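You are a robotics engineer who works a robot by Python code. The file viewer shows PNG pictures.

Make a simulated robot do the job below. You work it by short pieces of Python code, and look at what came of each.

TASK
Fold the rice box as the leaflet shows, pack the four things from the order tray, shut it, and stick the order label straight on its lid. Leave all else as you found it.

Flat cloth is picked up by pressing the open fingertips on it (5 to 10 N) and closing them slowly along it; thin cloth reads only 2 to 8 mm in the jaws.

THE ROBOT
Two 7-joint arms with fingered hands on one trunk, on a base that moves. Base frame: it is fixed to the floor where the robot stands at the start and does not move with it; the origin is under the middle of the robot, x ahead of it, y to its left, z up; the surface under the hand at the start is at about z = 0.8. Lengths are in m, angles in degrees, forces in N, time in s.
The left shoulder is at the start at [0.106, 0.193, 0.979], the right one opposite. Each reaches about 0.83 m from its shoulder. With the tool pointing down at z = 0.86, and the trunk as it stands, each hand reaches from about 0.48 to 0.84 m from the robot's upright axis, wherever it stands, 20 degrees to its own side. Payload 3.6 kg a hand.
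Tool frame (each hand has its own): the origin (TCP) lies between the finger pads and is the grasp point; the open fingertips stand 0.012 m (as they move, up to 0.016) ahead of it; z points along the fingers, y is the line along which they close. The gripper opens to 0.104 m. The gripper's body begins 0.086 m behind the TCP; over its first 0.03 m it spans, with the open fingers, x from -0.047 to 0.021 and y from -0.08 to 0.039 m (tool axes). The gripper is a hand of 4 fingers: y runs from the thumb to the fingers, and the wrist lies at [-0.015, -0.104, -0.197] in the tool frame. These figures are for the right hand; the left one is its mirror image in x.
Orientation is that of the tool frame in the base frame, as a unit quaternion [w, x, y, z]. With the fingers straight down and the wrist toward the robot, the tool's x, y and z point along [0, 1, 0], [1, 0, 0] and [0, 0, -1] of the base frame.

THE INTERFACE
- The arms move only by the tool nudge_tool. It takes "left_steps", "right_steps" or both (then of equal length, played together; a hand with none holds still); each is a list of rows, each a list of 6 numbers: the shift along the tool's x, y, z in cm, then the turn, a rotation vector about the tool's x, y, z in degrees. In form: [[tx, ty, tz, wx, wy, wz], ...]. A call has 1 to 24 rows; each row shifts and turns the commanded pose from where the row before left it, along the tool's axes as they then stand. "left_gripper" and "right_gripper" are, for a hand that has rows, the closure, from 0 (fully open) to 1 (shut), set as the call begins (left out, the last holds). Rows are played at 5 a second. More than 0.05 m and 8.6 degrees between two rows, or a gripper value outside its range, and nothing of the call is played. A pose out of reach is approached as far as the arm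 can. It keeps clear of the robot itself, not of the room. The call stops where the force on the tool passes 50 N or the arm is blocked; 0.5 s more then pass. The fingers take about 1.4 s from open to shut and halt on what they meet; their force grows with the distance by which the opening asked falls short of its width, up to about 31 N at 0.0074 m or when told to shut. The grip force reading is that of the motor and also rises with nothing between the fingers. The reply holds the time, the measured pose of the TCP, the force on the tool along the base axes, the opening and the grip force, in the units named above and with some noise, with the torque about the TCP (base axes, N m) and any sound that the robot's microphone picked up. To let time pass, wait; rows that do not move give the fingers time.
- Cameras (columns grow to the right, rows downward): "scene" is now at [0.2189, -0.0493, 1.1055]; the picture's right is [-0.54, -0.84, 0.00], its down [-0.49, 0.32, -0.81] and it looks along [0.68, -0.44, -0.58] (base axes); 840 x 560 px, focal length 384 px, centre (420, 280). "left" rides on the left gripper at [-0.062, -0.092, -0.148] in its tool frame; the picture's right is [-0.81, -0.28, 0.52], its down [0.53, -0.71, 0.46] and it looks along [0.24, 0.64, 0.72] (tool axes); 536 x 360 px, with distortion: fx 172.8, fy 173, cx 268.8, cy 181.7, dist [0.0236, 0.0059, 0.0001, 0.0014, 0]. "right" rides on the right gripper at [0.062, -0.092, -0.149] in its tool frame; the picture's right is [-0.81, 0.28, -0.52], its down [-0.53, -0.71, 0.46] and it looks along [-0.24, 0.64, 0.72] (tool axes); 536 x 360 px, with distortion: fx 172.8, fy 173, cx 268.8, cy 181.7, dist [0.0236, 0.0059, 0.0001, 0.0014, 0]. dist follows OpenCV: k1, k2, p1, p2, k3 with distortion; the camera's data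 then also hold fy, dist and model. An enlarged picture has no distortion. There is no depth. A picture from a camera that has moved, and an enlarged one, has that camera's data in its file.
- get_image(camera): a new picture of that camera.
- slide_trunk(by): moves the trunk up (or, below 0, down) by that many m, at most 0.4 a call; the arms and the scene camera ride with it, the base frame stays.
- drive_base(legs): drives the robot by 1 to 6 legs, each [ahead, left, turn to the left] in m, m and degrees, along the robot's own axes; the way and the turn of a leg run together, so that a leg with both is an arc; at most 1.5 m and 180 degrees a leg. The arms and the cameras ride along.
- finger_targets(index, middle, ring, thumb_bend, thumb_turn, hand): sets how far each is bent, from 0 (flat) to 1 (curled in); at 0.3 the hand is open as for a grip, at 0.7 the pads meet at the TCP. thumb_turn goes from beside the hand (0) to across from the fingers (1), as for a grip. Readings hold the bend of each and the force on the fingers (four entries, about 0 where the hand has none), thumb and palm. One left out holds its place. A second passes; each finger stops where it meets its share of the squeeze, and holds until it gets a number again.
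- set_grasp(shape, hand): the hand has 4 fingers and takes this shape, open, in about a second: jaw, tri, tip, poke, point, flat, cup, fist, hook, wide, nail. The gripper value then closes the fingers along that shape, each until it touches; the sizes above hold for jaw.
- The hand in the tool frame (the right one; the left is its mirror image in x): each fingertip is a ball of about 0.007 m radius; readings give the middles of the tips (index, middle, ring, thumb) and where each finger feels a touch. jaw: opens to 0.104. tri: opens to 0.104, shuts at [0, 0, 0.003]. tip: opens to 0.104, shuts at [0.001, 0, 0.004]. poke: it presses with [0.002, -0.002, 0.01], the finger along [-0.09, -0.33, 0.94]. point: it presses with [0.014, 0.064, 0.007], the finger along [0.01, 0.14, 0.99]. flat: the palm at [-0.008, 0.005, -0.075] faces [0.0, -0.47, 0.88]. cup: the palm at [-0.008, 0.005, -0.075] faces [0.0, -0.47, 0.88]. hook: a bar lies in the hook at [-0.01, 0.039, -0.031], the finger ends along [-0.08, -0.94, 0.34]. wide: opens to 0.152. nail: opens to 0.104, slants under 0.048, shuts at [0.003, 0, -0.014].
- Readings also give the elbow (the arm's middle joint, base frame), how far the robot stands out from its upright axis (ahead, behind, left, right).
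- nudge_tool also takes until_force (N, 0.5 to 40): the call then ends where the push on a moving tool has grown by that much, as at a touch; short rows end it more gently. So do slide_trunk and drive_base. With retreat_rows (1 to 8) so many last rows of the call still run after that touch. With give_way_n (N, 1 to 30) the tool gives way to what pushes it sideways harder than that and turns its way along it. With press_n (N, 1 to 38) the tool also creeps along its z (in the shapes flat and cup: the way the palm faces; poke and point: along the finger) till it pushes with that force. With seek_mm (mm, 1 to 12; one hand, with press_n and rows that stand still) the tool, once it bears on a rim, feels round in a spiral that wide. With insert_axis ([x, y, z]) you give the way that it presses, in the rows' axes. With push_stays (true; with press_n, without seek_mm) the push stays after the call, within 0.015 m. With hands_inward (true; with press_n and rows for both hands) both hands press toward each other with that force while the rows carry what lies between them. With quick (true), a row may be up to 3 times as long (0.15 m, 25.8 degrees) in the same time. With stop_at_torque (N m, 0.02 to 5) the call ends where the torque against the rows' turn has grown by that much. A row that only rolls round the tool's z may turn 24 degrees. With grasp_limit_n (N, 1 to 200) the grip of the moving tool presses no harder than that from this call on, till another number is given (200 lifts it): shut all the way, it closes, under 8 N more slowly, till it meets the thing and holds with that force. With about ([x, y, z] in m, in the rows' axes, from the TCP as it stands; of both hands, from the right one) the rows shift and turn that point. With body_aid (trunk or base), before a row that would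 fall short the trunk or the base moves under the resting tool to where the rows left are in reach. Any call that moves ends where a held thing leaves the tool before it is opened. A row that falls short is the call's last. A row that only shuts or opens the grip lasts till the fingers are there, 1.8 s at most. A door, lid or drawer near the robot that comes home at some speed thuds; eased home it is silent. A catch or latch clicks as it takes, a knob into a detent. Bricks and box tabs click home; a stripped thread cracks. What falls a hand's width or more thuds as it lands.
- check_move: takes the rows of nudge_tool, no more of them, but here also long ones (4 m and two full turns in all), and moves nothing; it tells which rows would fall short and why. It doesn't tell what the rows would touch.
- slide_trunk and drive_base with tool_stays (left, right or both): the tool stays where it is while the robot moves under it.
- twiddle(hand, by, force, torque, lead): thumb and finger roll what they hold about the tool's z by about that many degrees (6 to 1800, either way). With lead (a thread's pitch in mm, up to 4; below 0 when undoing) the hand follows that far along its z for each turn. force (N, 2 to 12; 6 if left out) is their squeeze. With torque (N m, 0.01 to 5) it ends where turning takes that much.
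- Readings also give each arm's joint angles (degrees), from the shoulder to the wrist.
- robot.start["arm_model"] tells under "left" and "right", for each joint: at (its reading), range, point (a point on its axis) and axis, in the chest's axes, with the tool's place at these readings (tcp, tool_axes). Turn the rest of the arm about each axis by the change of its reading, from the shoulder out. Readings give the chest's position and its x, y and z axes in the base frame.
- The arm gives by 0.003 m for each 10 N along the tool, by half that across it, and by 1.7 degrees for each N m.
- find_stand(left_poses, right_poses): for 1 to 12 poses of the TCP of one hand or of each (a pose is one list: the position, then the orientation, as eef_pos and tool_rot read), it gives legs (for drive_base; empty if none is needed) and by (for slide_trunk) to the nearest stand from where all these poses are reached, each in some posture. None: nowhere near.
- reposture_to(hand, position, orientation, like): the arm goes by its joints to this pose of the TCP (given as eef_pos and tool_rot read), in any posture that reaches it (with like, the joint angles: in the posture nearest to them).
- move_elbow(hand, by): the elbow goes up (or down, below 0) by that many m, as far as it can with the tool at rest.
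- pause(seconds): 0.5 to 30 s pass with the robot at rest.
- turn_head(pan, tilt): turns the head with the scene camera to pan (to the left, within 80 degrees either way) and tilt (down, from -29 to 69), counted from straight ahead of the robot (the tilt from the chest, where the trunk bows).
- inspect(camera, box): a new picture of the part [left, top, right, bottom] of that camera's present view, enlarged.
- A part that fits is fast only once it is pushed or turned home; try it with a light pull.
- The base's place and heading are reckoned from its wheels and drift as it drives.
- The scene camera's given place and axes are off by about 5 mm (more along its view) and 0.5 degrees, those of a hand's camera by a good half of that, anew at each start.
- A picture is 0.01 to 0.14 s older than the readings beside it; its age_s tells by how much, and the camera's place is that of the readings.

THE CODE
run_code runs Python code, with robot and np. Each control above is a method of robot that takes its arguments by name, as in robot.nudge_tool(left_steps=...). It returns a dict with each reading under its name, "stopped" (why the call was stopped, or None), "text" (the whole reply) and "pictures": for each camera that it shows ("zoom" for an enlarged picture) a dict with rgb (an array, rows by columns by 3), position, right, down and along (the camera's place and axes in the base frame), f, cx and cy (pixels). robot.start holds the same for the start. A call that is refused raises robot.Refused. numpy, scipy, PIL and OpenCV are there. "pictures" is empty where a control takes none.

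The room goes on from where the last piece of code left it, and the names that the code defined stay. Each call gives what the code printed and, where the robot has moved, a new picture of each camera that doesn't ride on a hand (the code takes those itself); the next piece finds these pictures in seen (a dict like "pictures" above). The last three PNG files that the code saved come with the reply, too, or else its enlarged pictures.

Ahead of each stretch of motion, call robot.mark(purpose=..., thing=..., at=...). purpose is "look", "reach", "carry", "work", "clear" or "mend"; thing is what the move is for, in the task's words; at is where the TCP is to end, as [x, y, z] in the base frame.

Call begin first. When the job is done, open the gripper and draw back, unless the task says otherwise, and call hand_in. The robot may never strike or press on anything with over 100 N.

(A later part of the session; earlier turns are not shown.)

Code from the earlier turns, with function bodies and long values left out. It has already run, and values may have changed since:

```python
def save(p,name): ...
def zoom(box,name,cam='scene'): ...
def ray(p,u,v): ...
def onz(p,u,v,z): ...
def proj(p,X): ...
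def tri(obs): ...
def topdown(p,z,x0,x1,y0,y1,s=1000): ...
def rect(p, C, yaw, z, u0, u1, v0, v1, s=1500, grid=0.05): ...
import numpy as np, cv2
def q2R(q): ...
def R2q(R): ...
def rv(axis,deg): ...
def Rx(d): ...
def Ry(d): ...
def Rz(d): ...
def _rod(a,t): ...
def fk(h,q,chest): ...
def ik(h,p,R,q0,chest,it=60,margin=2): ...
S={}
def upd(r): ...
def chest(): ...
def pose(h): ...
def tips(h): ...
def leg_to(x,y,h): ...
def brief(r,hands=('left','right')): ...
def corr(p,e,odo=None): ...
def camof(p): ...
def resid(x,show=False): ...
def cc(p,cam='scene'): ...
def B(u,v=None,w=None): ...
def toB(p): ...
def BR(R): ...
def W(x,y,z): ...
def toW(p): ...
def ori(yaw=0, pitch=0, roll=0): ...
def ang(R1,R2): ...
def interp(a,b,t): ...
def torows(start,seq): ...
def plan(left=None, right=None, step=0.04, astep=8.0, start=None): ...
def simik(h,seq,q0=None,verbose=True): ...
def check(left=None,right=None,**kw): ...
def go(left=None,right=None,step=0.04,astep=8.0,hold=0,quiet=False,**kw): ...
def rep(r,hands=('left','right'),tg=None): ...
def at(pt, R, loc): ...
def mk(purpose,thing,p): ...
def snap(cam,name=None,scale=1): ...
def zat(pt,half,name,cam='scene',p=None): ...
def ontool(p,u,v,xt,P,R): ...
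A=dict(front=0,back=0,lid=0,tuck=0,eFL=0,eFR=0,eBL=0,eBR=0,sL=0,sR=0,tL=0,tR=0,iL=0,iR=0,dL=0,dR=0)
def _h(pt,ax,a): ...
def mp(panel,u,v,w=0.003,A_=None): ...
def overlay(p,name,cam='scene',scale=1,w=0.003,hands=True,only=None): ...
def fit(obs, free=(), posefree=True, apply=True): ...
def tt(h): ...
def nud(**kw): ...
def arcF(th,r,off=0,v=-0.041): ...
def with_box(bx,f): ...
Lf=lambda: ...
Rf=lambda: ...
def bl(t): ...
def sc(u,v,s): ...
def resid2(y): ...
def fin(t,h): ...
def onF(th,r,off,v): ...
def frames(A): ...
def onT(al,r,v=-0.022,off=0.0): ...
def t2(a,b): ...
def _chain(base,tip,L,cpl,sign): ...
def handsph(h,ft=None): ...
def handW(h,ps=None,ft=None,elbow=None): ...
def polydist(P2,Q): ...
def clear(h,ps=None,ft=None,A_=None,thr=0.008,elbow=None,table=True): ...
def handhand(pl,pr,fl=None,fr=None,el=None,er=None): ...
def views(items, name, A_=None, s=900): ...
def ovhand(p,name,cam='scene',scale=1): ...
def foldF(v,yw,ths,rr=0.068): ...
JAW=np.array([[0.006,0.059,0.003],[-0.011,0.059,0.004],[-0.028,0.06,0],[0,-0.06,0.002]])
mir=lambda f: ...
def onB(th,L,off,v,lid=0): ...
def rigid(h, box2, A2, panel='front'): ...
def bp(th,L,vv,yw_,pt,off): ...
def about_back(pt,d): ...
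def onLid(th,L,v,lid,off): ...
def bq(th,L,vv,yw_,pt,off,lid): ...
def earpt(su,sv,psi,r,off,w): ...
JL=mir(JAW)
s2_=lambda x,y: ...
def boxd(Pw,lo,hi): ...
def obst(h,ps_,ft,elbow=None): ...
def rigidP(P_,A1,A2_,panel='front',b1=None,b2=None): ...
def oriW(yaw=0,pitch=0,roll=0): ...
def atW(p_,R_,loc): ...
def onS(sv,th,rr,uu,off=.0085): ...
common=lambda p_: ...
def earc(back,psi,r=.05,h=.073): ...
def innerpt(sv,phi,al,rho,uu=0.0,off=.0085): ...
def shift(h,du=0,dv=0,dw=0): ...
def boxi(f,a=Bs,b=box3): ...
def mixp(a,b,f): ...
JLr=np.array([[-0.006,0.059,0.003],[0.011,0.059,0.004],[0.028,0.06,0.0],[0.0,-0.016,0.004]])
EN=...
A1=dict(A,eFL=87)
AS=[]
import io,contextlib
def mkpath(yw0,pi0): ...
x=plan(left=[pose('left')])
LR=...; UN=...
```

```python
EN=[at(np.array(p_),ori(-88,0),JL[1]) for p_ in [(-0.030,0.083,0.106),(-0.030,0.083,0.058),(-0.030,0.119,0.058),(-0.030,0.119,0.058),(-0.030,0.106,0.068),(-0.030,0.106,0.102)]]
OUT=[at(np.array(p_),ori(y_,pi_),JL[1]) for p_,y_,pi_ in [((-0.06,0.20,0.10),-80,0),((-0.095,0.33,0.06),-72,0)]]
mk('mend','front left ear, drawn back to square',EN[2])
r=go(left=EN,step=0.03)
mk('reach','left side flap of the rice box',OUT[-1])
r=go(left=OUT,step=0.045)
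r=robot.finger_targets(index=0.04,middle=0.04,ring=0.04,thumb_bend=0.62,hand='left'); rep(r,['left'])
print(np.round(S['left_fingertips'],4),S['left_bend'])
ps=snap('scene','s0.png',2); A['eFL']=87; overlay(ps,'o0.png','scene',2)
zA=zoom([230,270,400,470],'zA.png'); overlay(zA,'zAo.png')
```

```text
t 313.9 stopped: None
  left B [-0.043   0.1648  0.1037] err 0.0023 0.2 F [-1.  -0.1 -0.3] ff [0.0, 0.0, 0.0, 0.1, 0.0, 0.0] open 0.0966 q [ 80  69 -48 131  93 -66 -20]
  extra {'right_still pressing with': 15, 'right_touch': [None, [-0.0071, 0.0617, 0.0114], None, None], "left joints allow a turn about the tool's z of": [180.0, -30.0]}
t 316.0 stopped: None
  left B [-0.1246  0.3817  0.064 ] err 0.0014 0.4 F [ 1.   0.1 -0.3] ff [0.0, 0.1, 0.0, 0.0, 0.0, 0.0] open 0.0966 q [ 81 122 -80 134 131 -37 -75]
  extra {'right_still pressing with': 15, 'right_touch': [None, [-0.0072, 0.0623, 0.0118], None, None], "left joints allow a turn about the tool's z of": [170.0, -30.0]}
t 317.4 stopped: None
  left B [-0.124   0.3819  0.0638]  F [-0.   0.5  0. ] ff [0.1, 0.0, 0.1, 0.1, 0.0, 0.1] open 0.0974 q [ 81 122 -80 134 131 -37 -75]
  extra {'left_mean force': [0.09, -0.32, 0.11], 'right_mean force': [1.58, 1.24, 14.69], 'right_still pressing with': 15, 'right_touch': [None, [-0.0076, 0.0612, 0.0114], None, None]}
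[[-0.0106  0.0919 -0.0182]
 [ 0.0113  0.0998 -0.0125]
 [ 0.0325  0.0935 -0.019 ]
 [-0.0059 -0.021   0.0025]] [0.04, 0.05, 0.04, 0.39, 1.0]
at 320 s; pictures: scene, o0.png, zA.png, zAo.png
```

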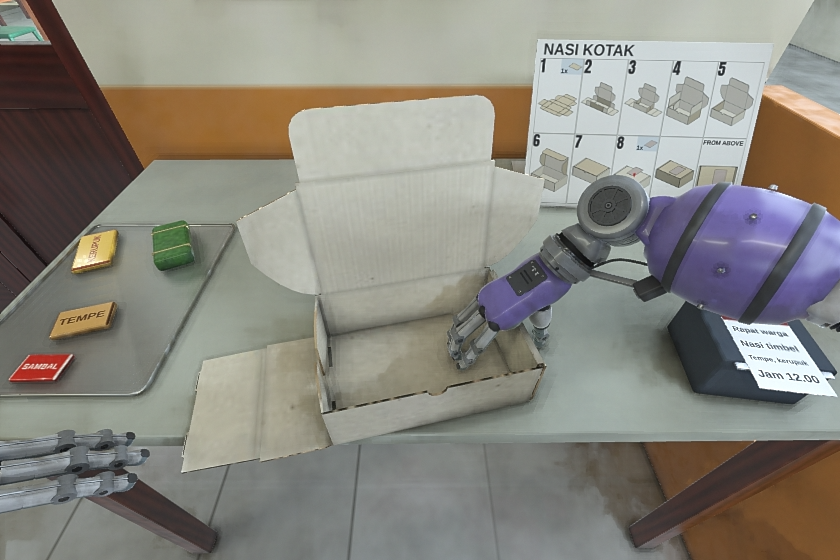

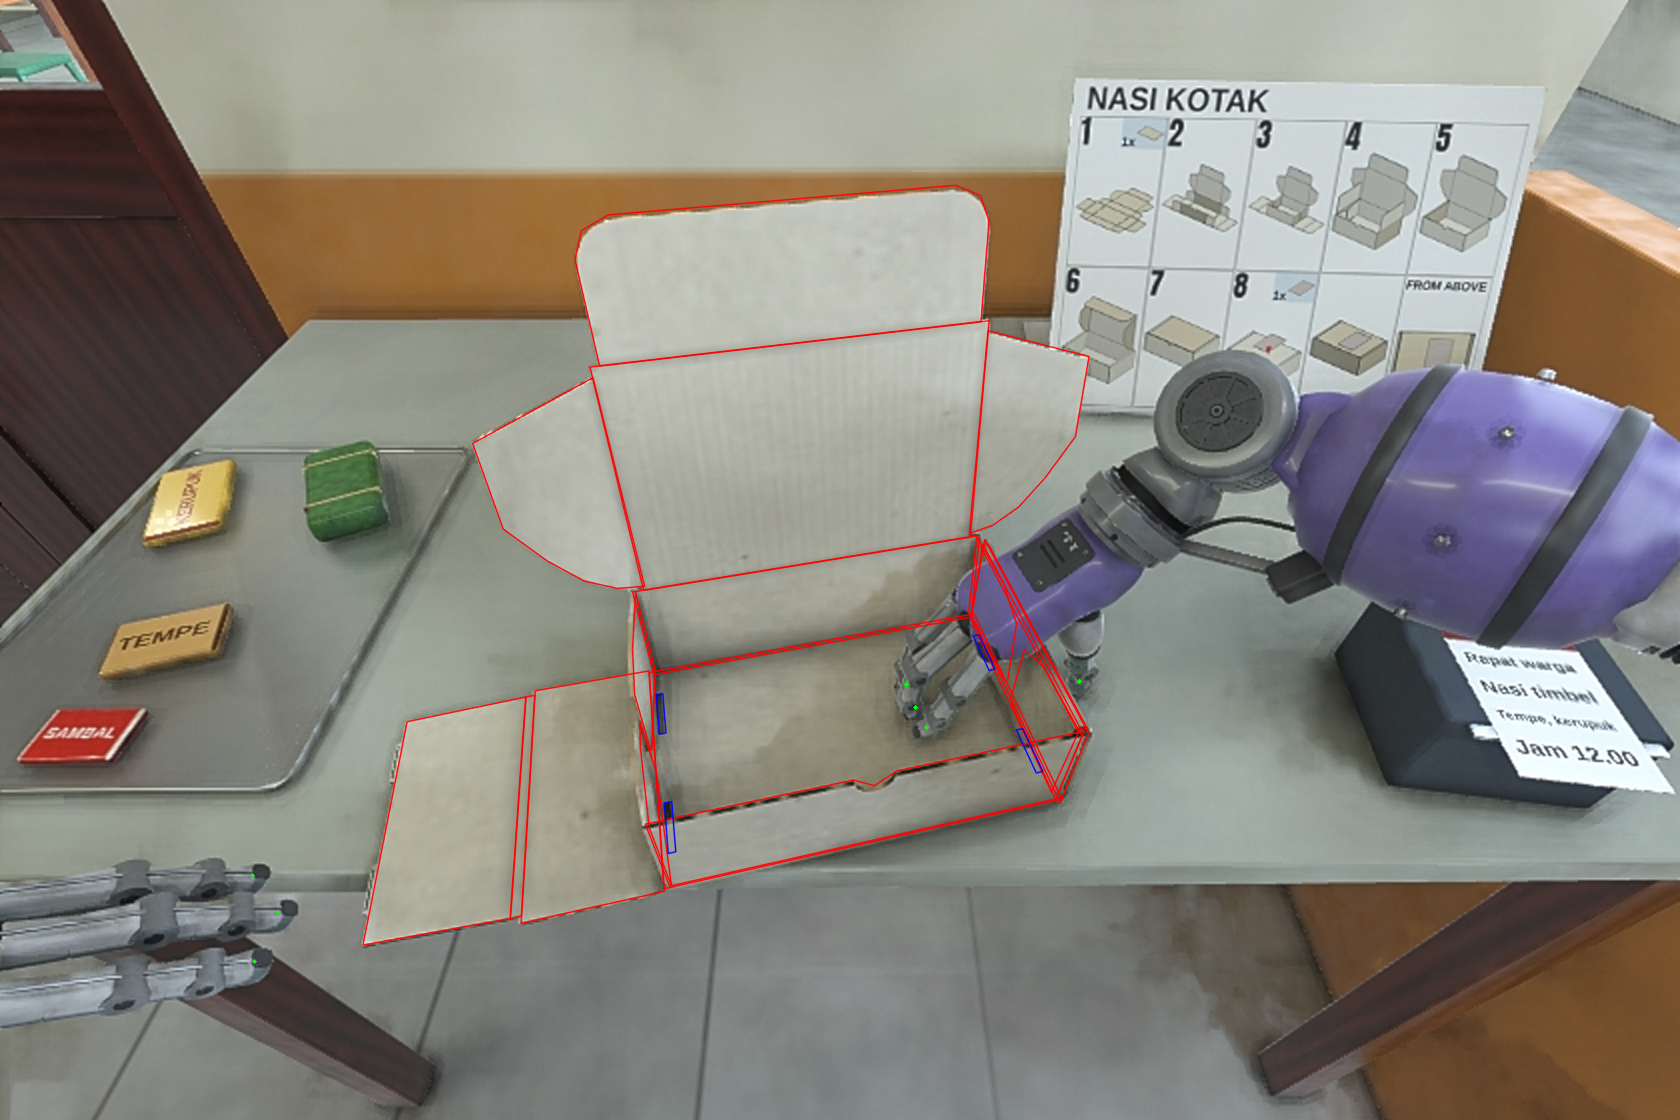

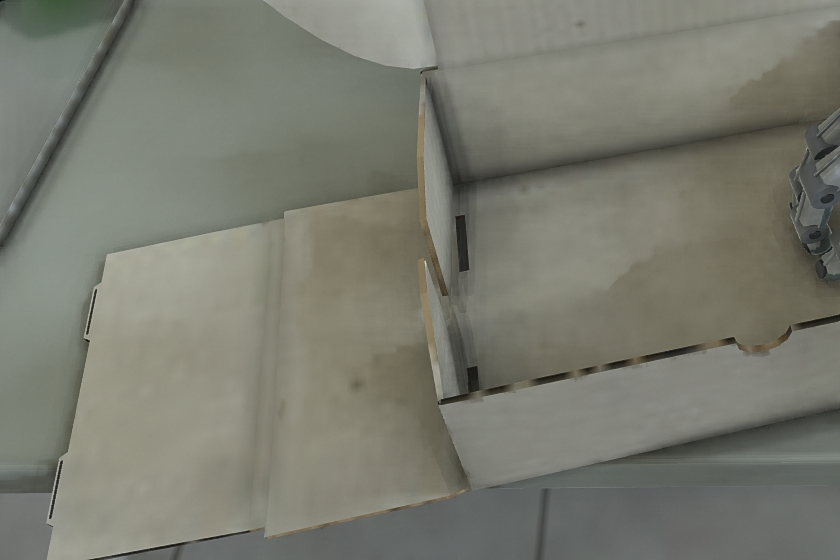

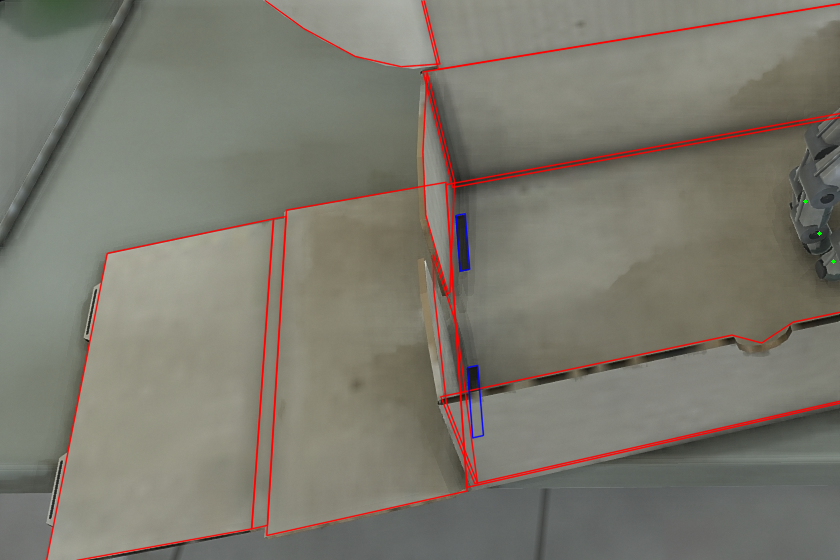

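```python
A['eFL']=83
FS=np.array([[-0.0106,0.092,-0.018],[0.011,0.101,-0.0135],[0.0325,0.0935,-0.019],[-0.001,-0.017,0.004]])
UN=[at(np.array(p_),ori(y_,pi_),FS[1]) for p_,y_,pi_ in [((-0.082,0.312,-0.018),-72,4),((-0.066,0.260,-0.026),-72,5)]]
for P_ in UN: print(clear('left',P_,FS,A,thr=.02))
LR=[];AS=[]
for th,yw,uu,rr,pi_ in [(7,-72,-.066,.137,5),(18,-73,-.061,.137,5),(30,-76,-.05,.137,6),(44,-80,-.038,.137,7),(58,-84,-.025,.137,8),(72,-87,-.015,.137,8),(86,-89,-.01,.137,8),(97,-90,-.008,.135,8),(103,-90,-.008,.133,8)]:
    LR.append(at(onS(1,th,rr,uu),ori(yw,pi_),FS[1])); dl=min(th/48,1)*28; AS.append(dict(sL=min(90,th-dl*.43),tL=dl/2,iL=dl/2))
for P_,a_ in zip(LR,AS): print(np.round(toB(P_[0]+P_[1]@FS[3]),3),clear('left',P_,FS,dict(A,**a_),thr=.012))
LB=[at(onS(1,th,rr,-.005),ori(-90,pi_),FS[1]) for th,rr,pi_ in [(85,.137,10),(66,.14,14)]]
check(left=UN+LR+LB)
```

```text
ring-iL:-1 middle-iL:-0 ringtip-iL:2 ringtip-table:9 middletip-iL:9 index-iL:13 indextip-iL:14 ring-table:15
[-0.113  0.367 -0.018] middle-iL:-9 middletip-iL:-9 ringtip-iL:-9 ring-iL:-3 indextip-iL:8 index-iL:10
[-0.106  0.363  0.008] middle-iL:-7 ringtip-iL:-5 middletip-iL:-5 ring-iL:-4 indextip-iL:3 index-iL:4
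[-0.09   0.355  0.033] index-iL:-3 indextip-iL:-2 middletip-iL:-1 middle-iL:-0 ringtip-iL:2 ring-iL:2
[-0.07   0.339  0.059] middletip-iL:-1 indextip-iL:2 index-iL:6 middle-iL:6 ringtip-iL:7 ring-iL:10
[-0.049  0.315  0.079] middletip-iL:-1 indextip-iL:5 ringtip-iL:8 middle-iL:11
[-0.033  0.287  0.095] middletip-iL:-1 indextip-iL:7 ringtip-iL:8
[-0.024  0.255  0.104] middletip-iL:-1 ringtip-iL:8 indextip-iL:9
[-0.02   0.229  0.103] middletip-iL:-2 ringtip-iL:8 indextip-iL:9
[-0.02   0.216  0.099] middletip-iL:-4 ringtip-iL:5 indextip-iL:6
left rows 18 worst [0. 0. 4.] q [ 85  92 -67 114 136 -54 -76] elbowW [0.0991 0.5036 1.1204]
every row is in reach
left fingertips at the last pose, as now bent (base frame): [[0.658, 0.214, 0.931], [0.677, 0.2, 0.928], [0.7, 0.204, 0.931], [0.679, 0.315, 0.882]]
at 322 s; pictures: scene
```

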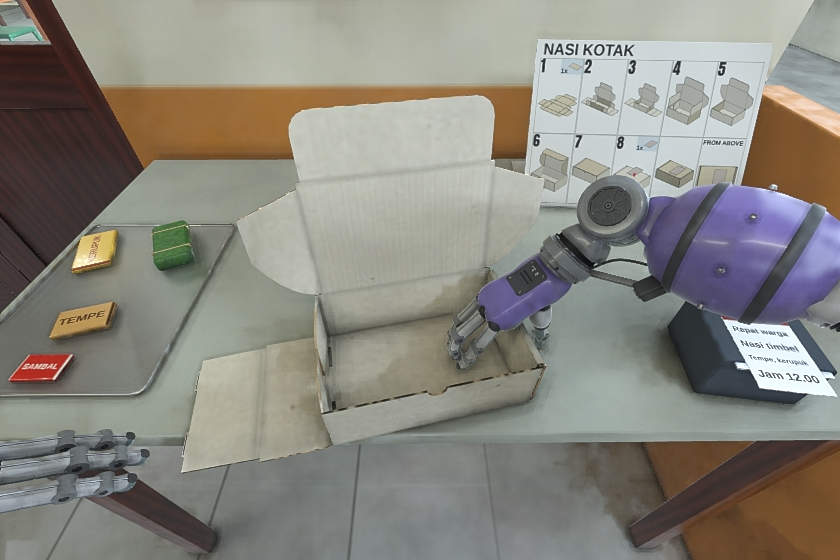

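```python
mk('work','left side wall of the rice box',LR[-1])
r=go(left=UN+LR,step=0.03)
p1=snap('scene','s1.png',2)
r=go(left=LB,step=0.04)
r=robot.finger_targets(index=0.29,middle=0.29,ring=0.29,thumb_bend=0.62,hand='left'); rep(r,['left'])
print(np.round(S['left_fingertips'],4),S['left_bend'])
ps=snap('scene','s0.png',2); A.update(sL=54,iL=6); overlay(ps,'o0.png','scene',2)
```

```text
t 326.4 stopped: None
  left B [-0.0204  0.1998  0.1077] err 0.0025 0.3 F [-0.1  0.7  1.3] ff [0.0, 1.6, 0.0, 0.0, 0.0, 0.0] open 0.1039 q [ 91  80 -63 123 113 -54 -44]
  extra {'left_touch': [None, [0.0112, 0.121, -0.0281], None, None], 'right_still pressing with': 15, 'right_touch': [None, [-0.0075, 0.0618, 0.0113], None, None], "left joints allow a turn about the tool's z of": [170.0, -50.0]}
t 329.8 stopped: None
  left B [-0.0156  0.2805  0.0852] err 0.0038 0.5 F [ 0.3 -0.  -0.3] ff [0.0, 0.3, 0.0, 0.0, 0.1, 0.1] open 0.1128 q [ 82  92 -65 114 136 -53 -77]
  extra {'right_still pressing with': 15, 'right_touch': [None, [-0.0075, 0.0624, 0.0114], None, None], "left joints allow a turn about the tool's z of": [150.0, -40.0]}
t 331.2 stopped: None
  left B [-0.0156  0.2804  0.0851]  F [-0.8  0.1 -0.5] ff [0.0, 0.1, 0.1, 0.1, 0.0, 0.0] open 0.0803 q [ 82  92 -65 114 136 -53 -77]
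  extra {'left_mean force': [0.2, 0.08, -0.18], 'right_mean force': [1.13, 0.37, 15.46], 'right_still pressing with': 15, 'right_touch': [None, [-0.0075, 0.0618, 0.0118], None, None]}
[[-0.0066  0.0644 -0.0005]
 [ 0.0099  0.0627  0.0031]
 [ 0.0278  0.0619 -0.0001]
 [-0.0037 -0.0318  0.0057]] [0.27, 0.28, 0.28, 0.38, 0.97]
at 331 s; pictures: scene, s1.png, s0.png, o0.png
```

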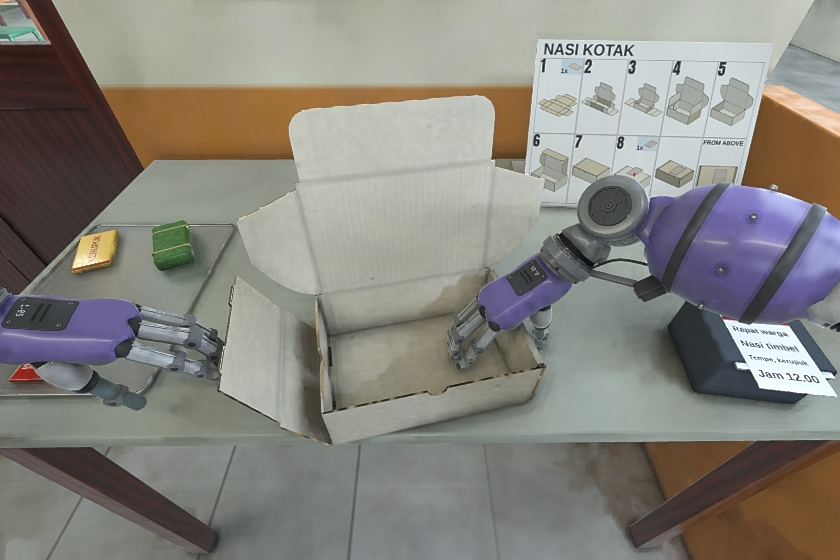

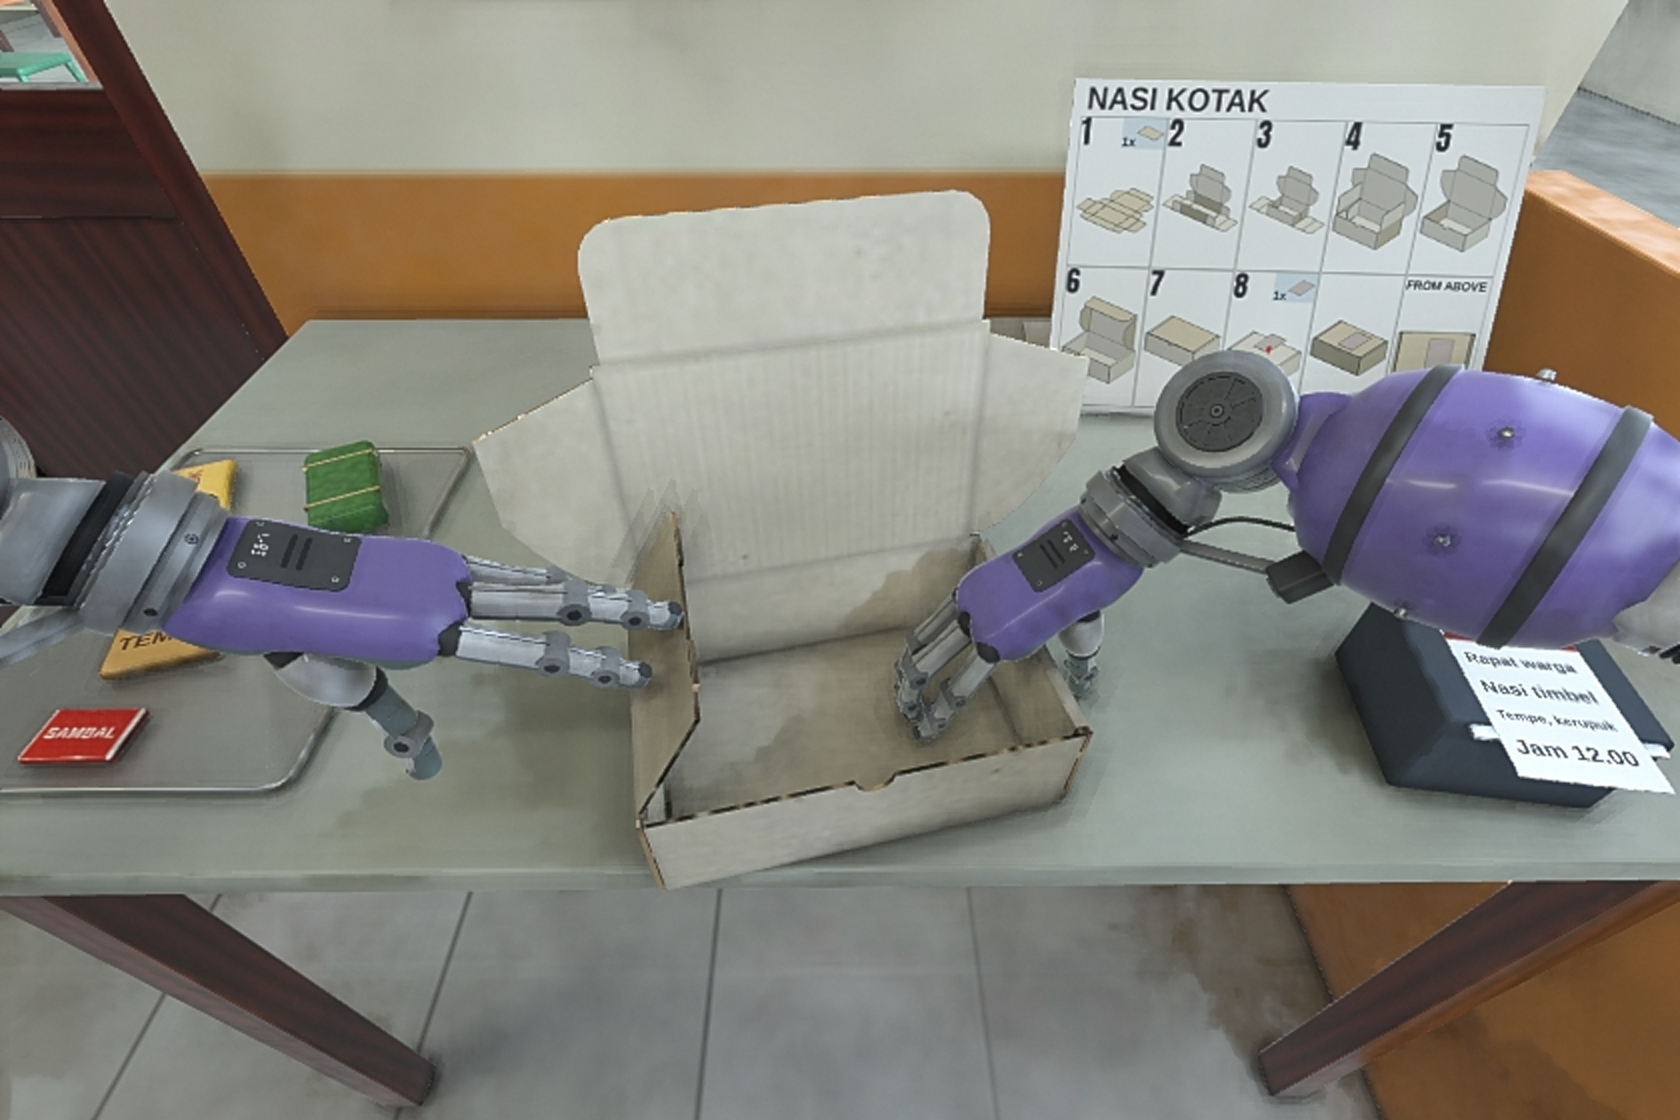

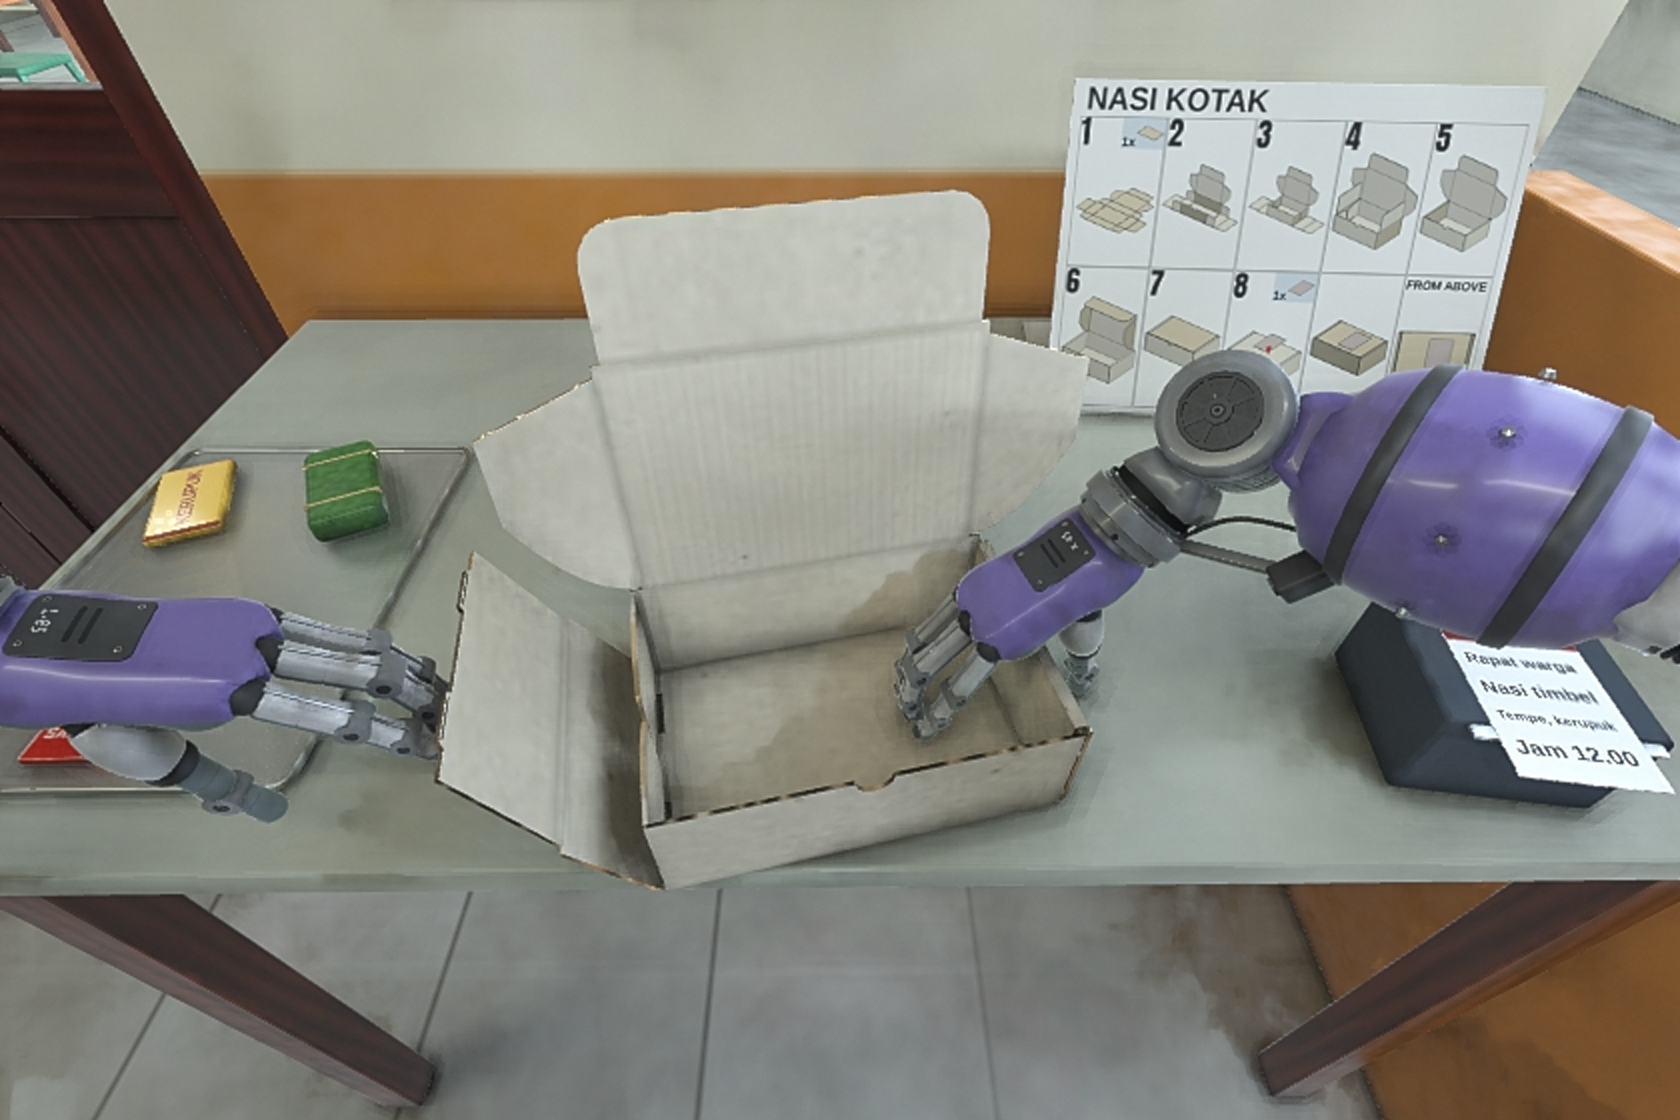

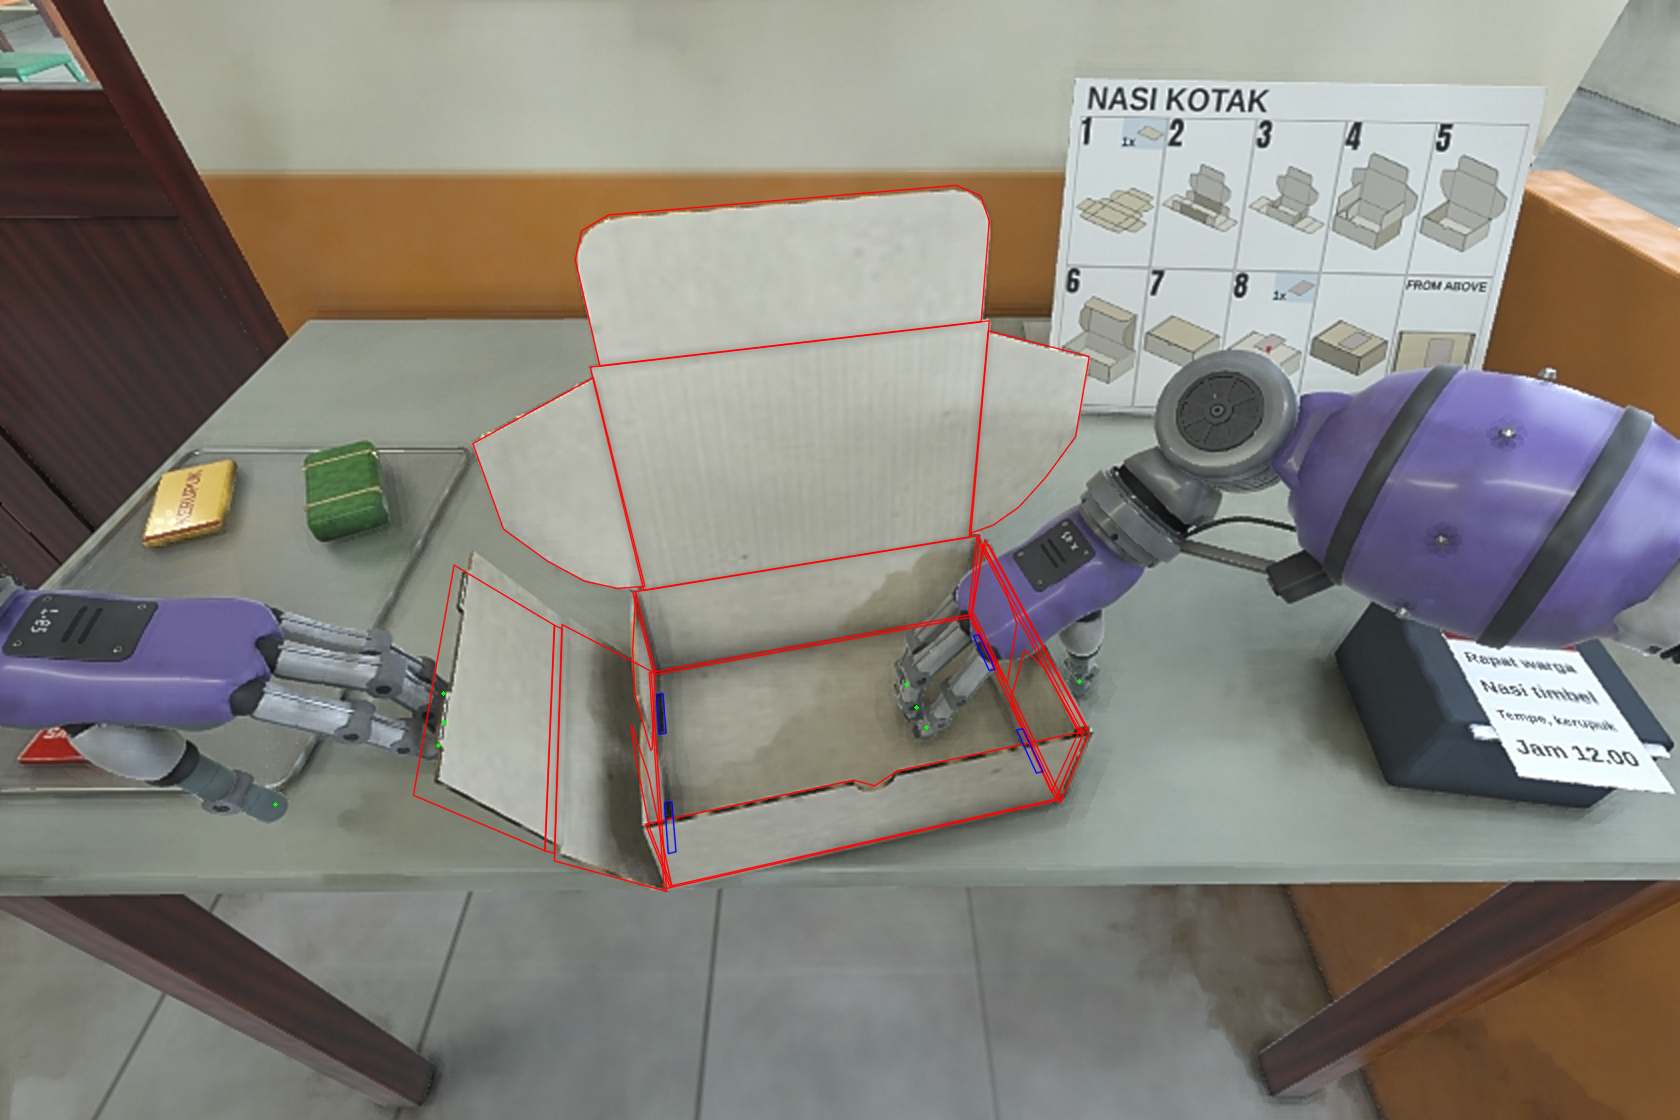

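```python
r=robot.finger_targets(thumb_bend=0.68,thumb_turn=1.0,hand='left'); rep(r,['left'])
print(np.round(S['left_fingertips'],4),S['left_bend'])
r=robot.pause(seconds=0.5); upd(r)
print(np.round(S['left_fingertips'],4),S['left_bend'])
```

```text
t 334.2 stopped: None
  left B [-0.0156  0.2804  0.0851]  F [-0.1 -0.1  0. ] ff [0.0, 0.0, 0.0, 0.0, 0.0, 0.0] open 0.0578 q [ 82  92 -65 114 136 -53 -77]
  extra {'left_mean force': [-0.23, -0.17, 0.13], 'right_mean force': [1.1, 0.21, 15.0], 'right_still pressing with': 15, 'right_touch': [None, [-0.0072, 0.062, 0.0106], None, None]}
[[-0.0068  0.062   0.0013]
 [ 0.0099  0.0627  0.0031]
 [ 0.0278  0.0615 -0.0009]
 [ 0.0003 -0.0108  0.0026]] [0.28, 0.28, 0.28, 0.69, 1.0]
[[-0.0068  0.062   0.0013]
 [ 0.0099  0.0627  0.0031]
 [ 0.0278  0.0615 -0.0009]
 [ 0.0003 -0.0108  0.0026]] [0.28, 0.28, 0.28, 0.69, 1.0]
at 335 s; pictures: scene
```

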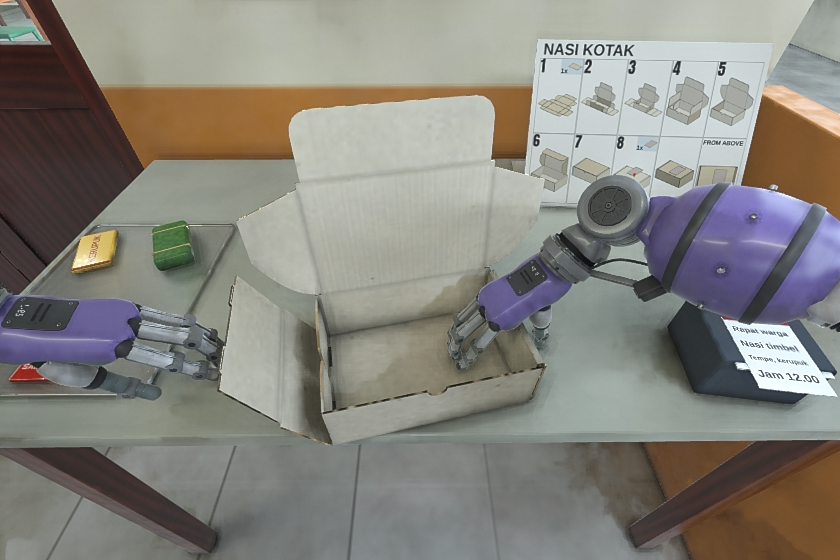

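```python
JLr=np.array(S['left_fingertips'])
LP=[at(onS(1,th,.136,0.0),ori(-90,pi_),JLr[1]) for th,pi_ in [(62,22),(76,27),(90,28)]]
LP+=[at(innerpt(1,phi,al,rho),ori(-90,pi_),JLr[1]) for phi,al,rho,pi_ in [(34,17,.054,28),(55,29,.054,28),(75,43,.053,27),(92,57,.053,25)]]
LQ=[at(np.array([-.010,s_,w_]),ori(-91,pi_),JLr[3]) for s_,w_,pi_ in [(.131,.048,17),(.131,.040,11),(.131,.032,6)]]
for P_ in LP[-2:]+LQ: print(np.round(toB(P_[0]+P_[1]@JLr[1]),3),np.round(toB(P_[0]+P_[1]@JLr[3]),3),handhand(P_,pose('right'),JLr,JAW))
check(left=LP+LQ)
mk('work','left inner panel, rolled over the ears',LQ[-1])
r=go(left=LP,step=0.02)
A.update(sL=90,tL=57,iL=35)
zA=zoom([290,270,450,450],'zA.png')
pr_=robot.inspect(camera='right',box=[170,40,400,200])['pictures']['zoom']; save(pr_,'r0.png')
print(np.round([toB(t) for t in tips('left')],4))
```

```text
[0.    0.07  0.106] [-0.01   0.136  0.073] middletip/middle:113
[-0.     0.065  0.09 ] [-0.01   0.132  0.059] middletip/middle:103
[-0.002  0.06   0.069] [-0.01   0.131  0.048] middletip/middle:94
[-0.002  0.059  0.054] [-0.01   0.131  0.04 ] middle/middle:89
[-0.002  0.058  0.039] [-0.01   0.131  0.032] middle/middle:85
left rows 11 worst [0. 0. 3.] q [ 98  64 -82 118  97 -45 -33] elbowW [0.232  0.4576 1.0601]
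every row is in reach
left fingertips at the last pose, as now bent (base frame): [[0.64, 0.077, 0.842], [0.657, 0.072, 0.841], [0.674, 0.07, 0.845], [0.662, 0.146, 0.833]]
t 339.8 stopped: None
  left B [-0.0086  0.1239  0.0679] err 0.0024 0.6 F [ 0.8 -0.4  2.4] ff [0.0, 2.2, 0.1, 0.0, 0.6, 0.1] open 0.0578 q [ 87  71 -74 117 128 -35 -64]
  extra {'left_touch': [None, [0.0134, 0.056, 0.0114], None, [-0.0004, -0.0051, 0.0068]], 'right_still pressing with': 15, 'right_touch': [None, [-0.0068, 0.0622, 0.0122], None, None], "left joints allow a turn about the tool's z of": [160.0, -20.0]}
[[-0.0153  0.0672  0.0931]
 [ 0.004   0.0677  0.0874]
 [ 0.0193  0.0685  0.0946]
 [-0.0083  0.1325  0.061 ]]
at 340 s; pictures: scene, zA.png, r0.png
```

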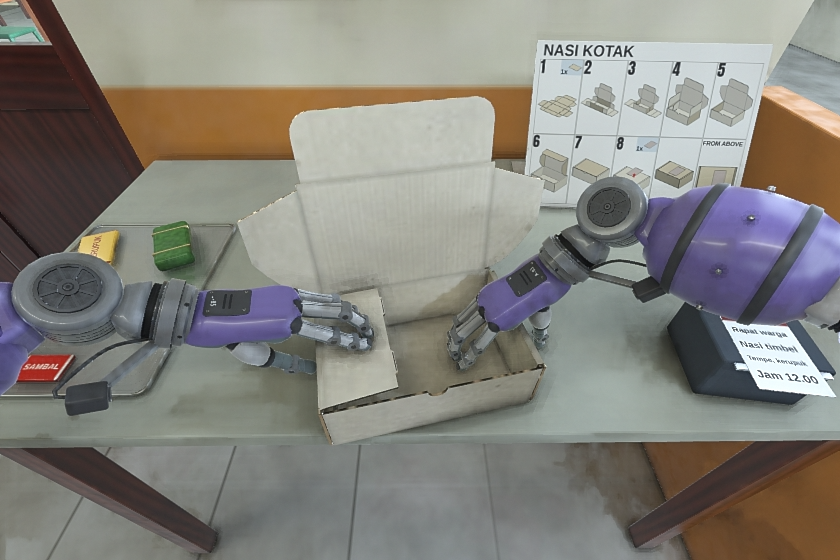

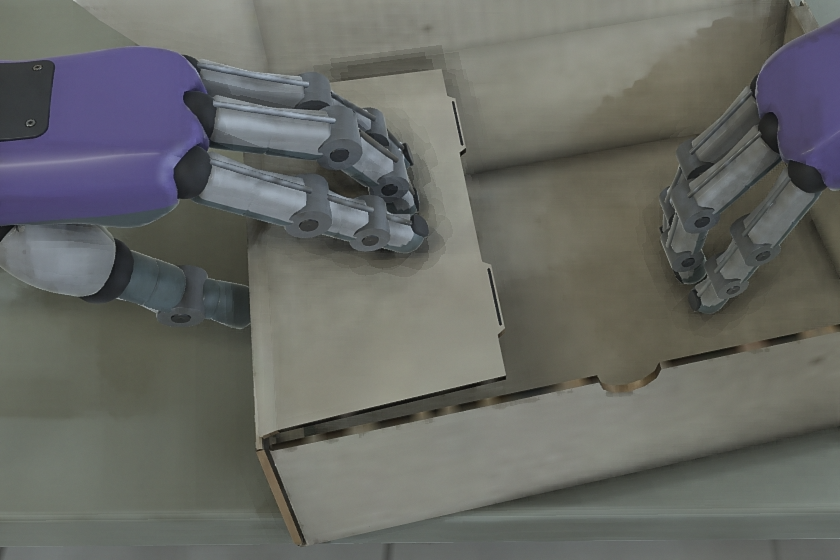

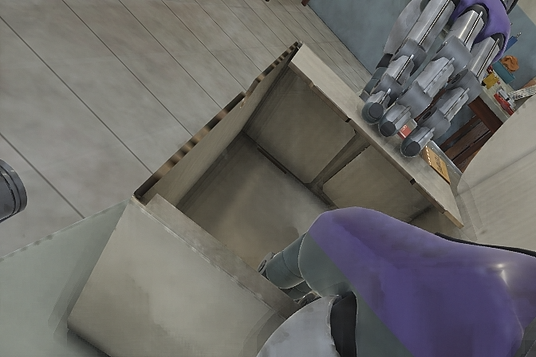

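```python
LQ=[at(np.array([-.009,s_,w_]),ori(-91,pi_),JLr[3]) for s_,w_,pi_ in [(.1315,.048,17),(.131,.040,11),(.1305,.031,6)]]
r=go(left=LQ,step=0.008,astep=4)
print(np.round([toB(t) for t in tips('left')],4))
ff=S['left_finger forces']
if max(ff[:3])<6:
    r=go(left=[shift('left',0,-.002,-.001)],step=0.002,hold=8,left_gripper=1.0,grasp_limit_n=200)
    print(np.round([toB(t) for t in tips('left')],4).tolist(),S['left_bend'],S['left_finger_force'])
zA=zoom([290,270,450,450],'zA.png')
```

```text
t 343.9 stopped: stopped in row 5 (left hand): the held thing left the tool; the commanded pose is now the measured one
  left B [-0.0072  0.1228  0.0528] err 0.0184 9.5 F [ 0.7 -1.1  1.3] ff [0.4, 1.5, 0.1, 0.1, 0.2, 0.0] open 0.058 q [ 96  68 -82 118 111 -38 -48]
  extra {'left_touch': [[-0.0053, 0.0587, 0.0063], [0.0074, 0.0577, 0.0074], None, None], 'right_still pressing with': 15, 'right_touch': [None, [-0.007, 0.0624, 0.0103], None, None], "left joints allow a turn about the tool's z of": [170.0, -10.0], 'stopped in row 5 (left hand)': 'the held thing left the tool; the commanded pose is now the measured one'}
[[-0.015   0.0628  0.0681]
 [-0.0009  0.0629  0.0672]
 [ 0.0196  0.0634  0.0702]
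 [-0.0068  0.1325  0.0474]]
t 346.4 stopped: None
  left B [-0.0088  0.1214  0.0515] err 0.0017 0.0 F [-0.3  1.6  1.1] ff [0.8, 0.7, 0.2, 0.1, 1.9, 0.0] open 0.0598 q [ 96  68 -82 118 111 -37 -48]
  extra {'left_mean force': [0.45, 0.51, 0.98], 'left_touch': [[-0.0068, 0.0515, 0.0077], [0.0111, 0.0525, 0.0091], None, [0.0, -0.0043, 0.0039]], 'right_mean force': [0.62, -0.21, 15.33], 'right_still pressing with': 15, 'right_touch': [None, [-0.0075, 0.062, 0.0121], None, None], "left joints allow a turn about the tool's z of": [170.0, -10.0]}
[[-0.0156, 0.0676, 0.0621], [0.0016, 0.0654, 0.0625], [0.0186, 0.0711, 0.0656], [-0.0084, 0.1322, 0.0467]] [0.33, 0.32, 0.36, 0.67, 1.0] 4.8
at 347 s; pictures: scene, zA.png
```

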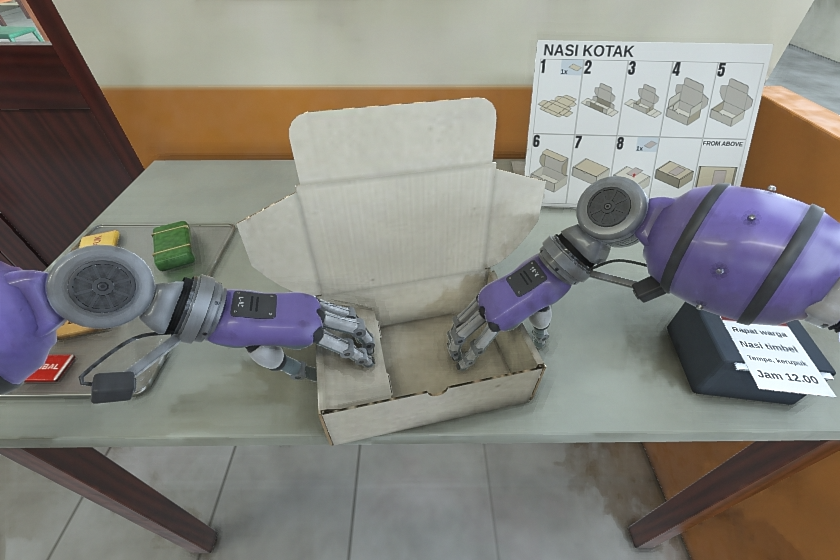

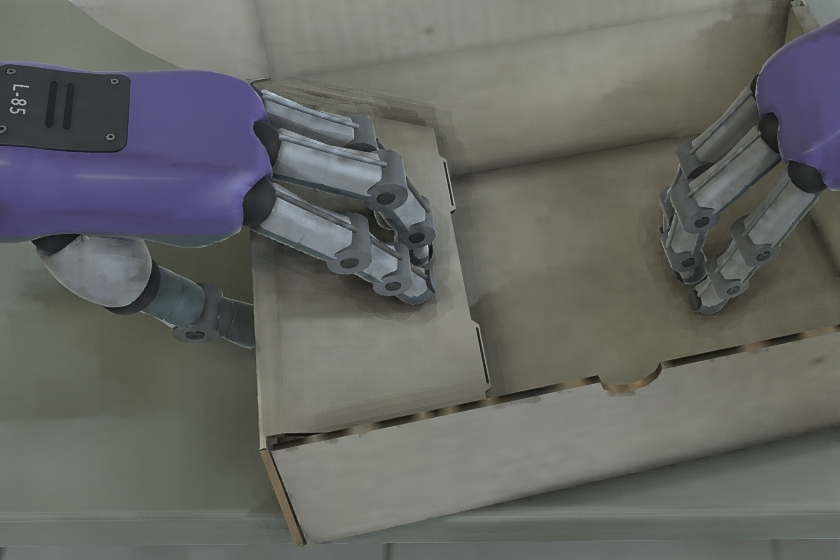

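```python
Lf=at(np.array([-.009,.1305,.031]),ori(-91,6),np.array([0,-0.011,0.003]))
r=go(left=[Lf],step=0.006,astep=3,hold=3,left_gripper=1.0)
print(np.round([toB(t) for t in tips('left')],4).tolist(),S['left_bend'],S['left_finger_force'])
for i in range(5):
    r=robot.pause(seconds=0.8); rep(r,['left'])
    print(np.round([toB(t) for t in tips('left')],4).tolist(),S['left_bend'],S['left_finger_force'])
    if S['left_opening']<0.017 and S['left_finger forces'][4]>15: break
zA=zoom([290,270,450,450],'zA.png')
```

```text
t 350.5 stopped: None
  left B [-0.0088  0.1193  0.0348] err 0.0008 0.3 F [0.1 2.7 2. ] ff [1.4, 0.5, 0.3, 0.0, 4.7, 0.0] open 0.0593 q [101  64 -86 118  98 -44 -33]
  extra {'left_mean force': [0.23, 1.84, 3.63], 'left_touch': [[-0.0068, 0.0492, 0.008], [0.0111, 0.0502, 0.0074], None, [0.0005, -0.0041, 0.0016]], 'right_mean force': [1.01, -0.28, 15.38], 'right_still pressing with': 15, 'right_touch': [None, [-0.0072, 0.0618, 0.0118], None, None], "left joints allow a turn about the tool's z of": [170.0, -160.0]}
[[-0.0159, 0.0653, 0.0363], [0.0008, 0.0641, 0.0376], [0.019, 0.0679, 0.0403], [-0.009, 0.1296, 0.0318]] [0.34, 0.33, 0.36, 0.67, 1.0] 10.6
t 351.4 stopped: None
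  left B [-0.0087  0.1205  0.0342]  F [-0.5  4.5  0.4] ff [2.5, 0.0, 0.0, 0.1, 7.9, 0.0] open 0.0561 q [101  64 -86 118  98 -44 -33]
  extra {'left_mean force': [0.94, 4.98, 2.29], 'left_touch': [[-0.006, 0.044, 0.0084], None, None, [0.0001, -0.0002, 0.0014]], 'right_mean force': [0.26, -0.23, 15.49], 'right_still pressing with': 15, 'right_touch': [None, [-0.0067, 0.0591, 0.0112], None, None]}
[[-0.0158, 0.0715, 0.033], [0.0012, 0.0697, 0.035], [0.0192, 0.0691, 0.0395], [-0.0091, 0.1265, 0.0326]] [0.35, 0.36, 0.37, 0.69, 1.0] 18.1
t 352.3 stopped: None
  left B [-0.009   0.1224  0.0338]  F [-0.   9.1 -0.2] ff [2.4, 0.1, 0.0, 0.1, 12.9, 0.0] open 0.0478 q [101  64 -86 118  98 -44 -33]
  extra {'left_mean force': [1.65, 7.22, 0.15], 'left_touch': [[-0.0056, 0.0368, 0.0083], None, None, [-0.0004, 0.0034, 0.0016]], 'right_mean force': [0.05, -2.56, 16.47], 'right_still pressing with': 15, 'right_touch': [None, [-0.0053, 0.0582, 0.012], None, None]}
[[-0.0151, 0.0799, 0.0306], [0.0019, 0.0781, 0.0346], [0.0186, 0.0771, 0.037], [-0.0097, 0.1244, 0.0332]] [0.41, 0.41, 0.41, 0.72, 1.0] 25.7
t 353.1 stopped: None
  left B [-0.0097  0.1227  0.0333]  F [-2.  11.7  0.9] ff [8.1, 1.9, 0.2, 0.0, 23.2, 0.1] open 0.0298 q [101  64 -86 118  98 -44 -33]
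  extra {'left_mean force': [1.51, 9.88, 0.22], 'left_touch': [[-0.0067, 0.0319, 0.0056], [0.0108, 0.0316, 0.0051], None, [-0.0001, 0.0067, 0.0021]], 'right_mean force': [-1.3, -5.09, 16.05], 'right_still pressing with': 15, 'right_touch': [None, [-0.0079, 0.0582, 0.0117], None, None]}
[[-0.0157, 0.0853, 0.0317], [0.0002, 0.0844, 0.0332], [0.0182, 0.0843, 0.0356], [-0.0101, 0.1211, 0.0325]] [0.47, 0.47, 0.47, 0.78, 1.0] 31.4
t 354.0 stopped: None
  left B [-0.0091  0.1214  0.0357]  F [-0.9  8.1  2.2] ff [10.3, 3.9, 1.2, 0.0, 24.7, 0.0] open 0.0224 q [101  64 -86 118  98 -44 -33]
  extra {'left_mean force': [0.91, 8.63, 2.36], 'left_touch': [[-0.0053, 0.0324, 0.0052], [0.0105, 0.0324, 0.0053], [0.0279, 0.0316, 0.0015], [0.0002, 0.0086, 0.0021]], 'right_mean force': [-0.81, -4.56, 12.49], 'right_still pressing with': 15, 'right_touch': [None, [-0.0083, 0.0674, 0.0098], None, [0.0088, -0.0214, -0.0682]]}
[[-0.0163, 0.0843, 0.0351], [0.0007, 0.0831, 0.0357], [0.0186, 0.0842, 0.0398], [-0.0094, 0.1162, 0.0347]] [0.47, 0.47, 0.48, 0.7, 1.0] 31.3
t 354.9 stopped: None
  left B [-0.0089  0.1216  0.0354]  F [-0.6  6.7  1.6] ff [11.3, 4.2, 1.1, 0.0, 23.7, 0.0] open 0.0216 q [101  64 -86 118  98 -44 -33]
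  extra {'left_mean force': [0.69, 7.48, 1.9], 'left_touch': [[-0.0059, 0.0321, 0.0054], [0.011, 0.0323, 0.0051], [0.0287, 0.0311, 0.0007], [-0.0003, 0.0096, 0.0024]], 'right_mean force': [-0.32, -2.14, 13.91], 'right_still pressing with': 15, 'right_touch': [None, [-0.0069, 0.066, 0.0101], None, [0.0085, -0.0222, -0.0689]]}
[[-0.0146, 0.0858, 0.0358], [0.0009, 0.0832, 0.0354], [0.0187, 0.0844, 0.0395], [-0.0094, 0.1163, 0.0345]] [0.47, 0.47, 0.47, 0.7, 1.0] 30.8
at 355 s; pictures: scene, zA.png
```

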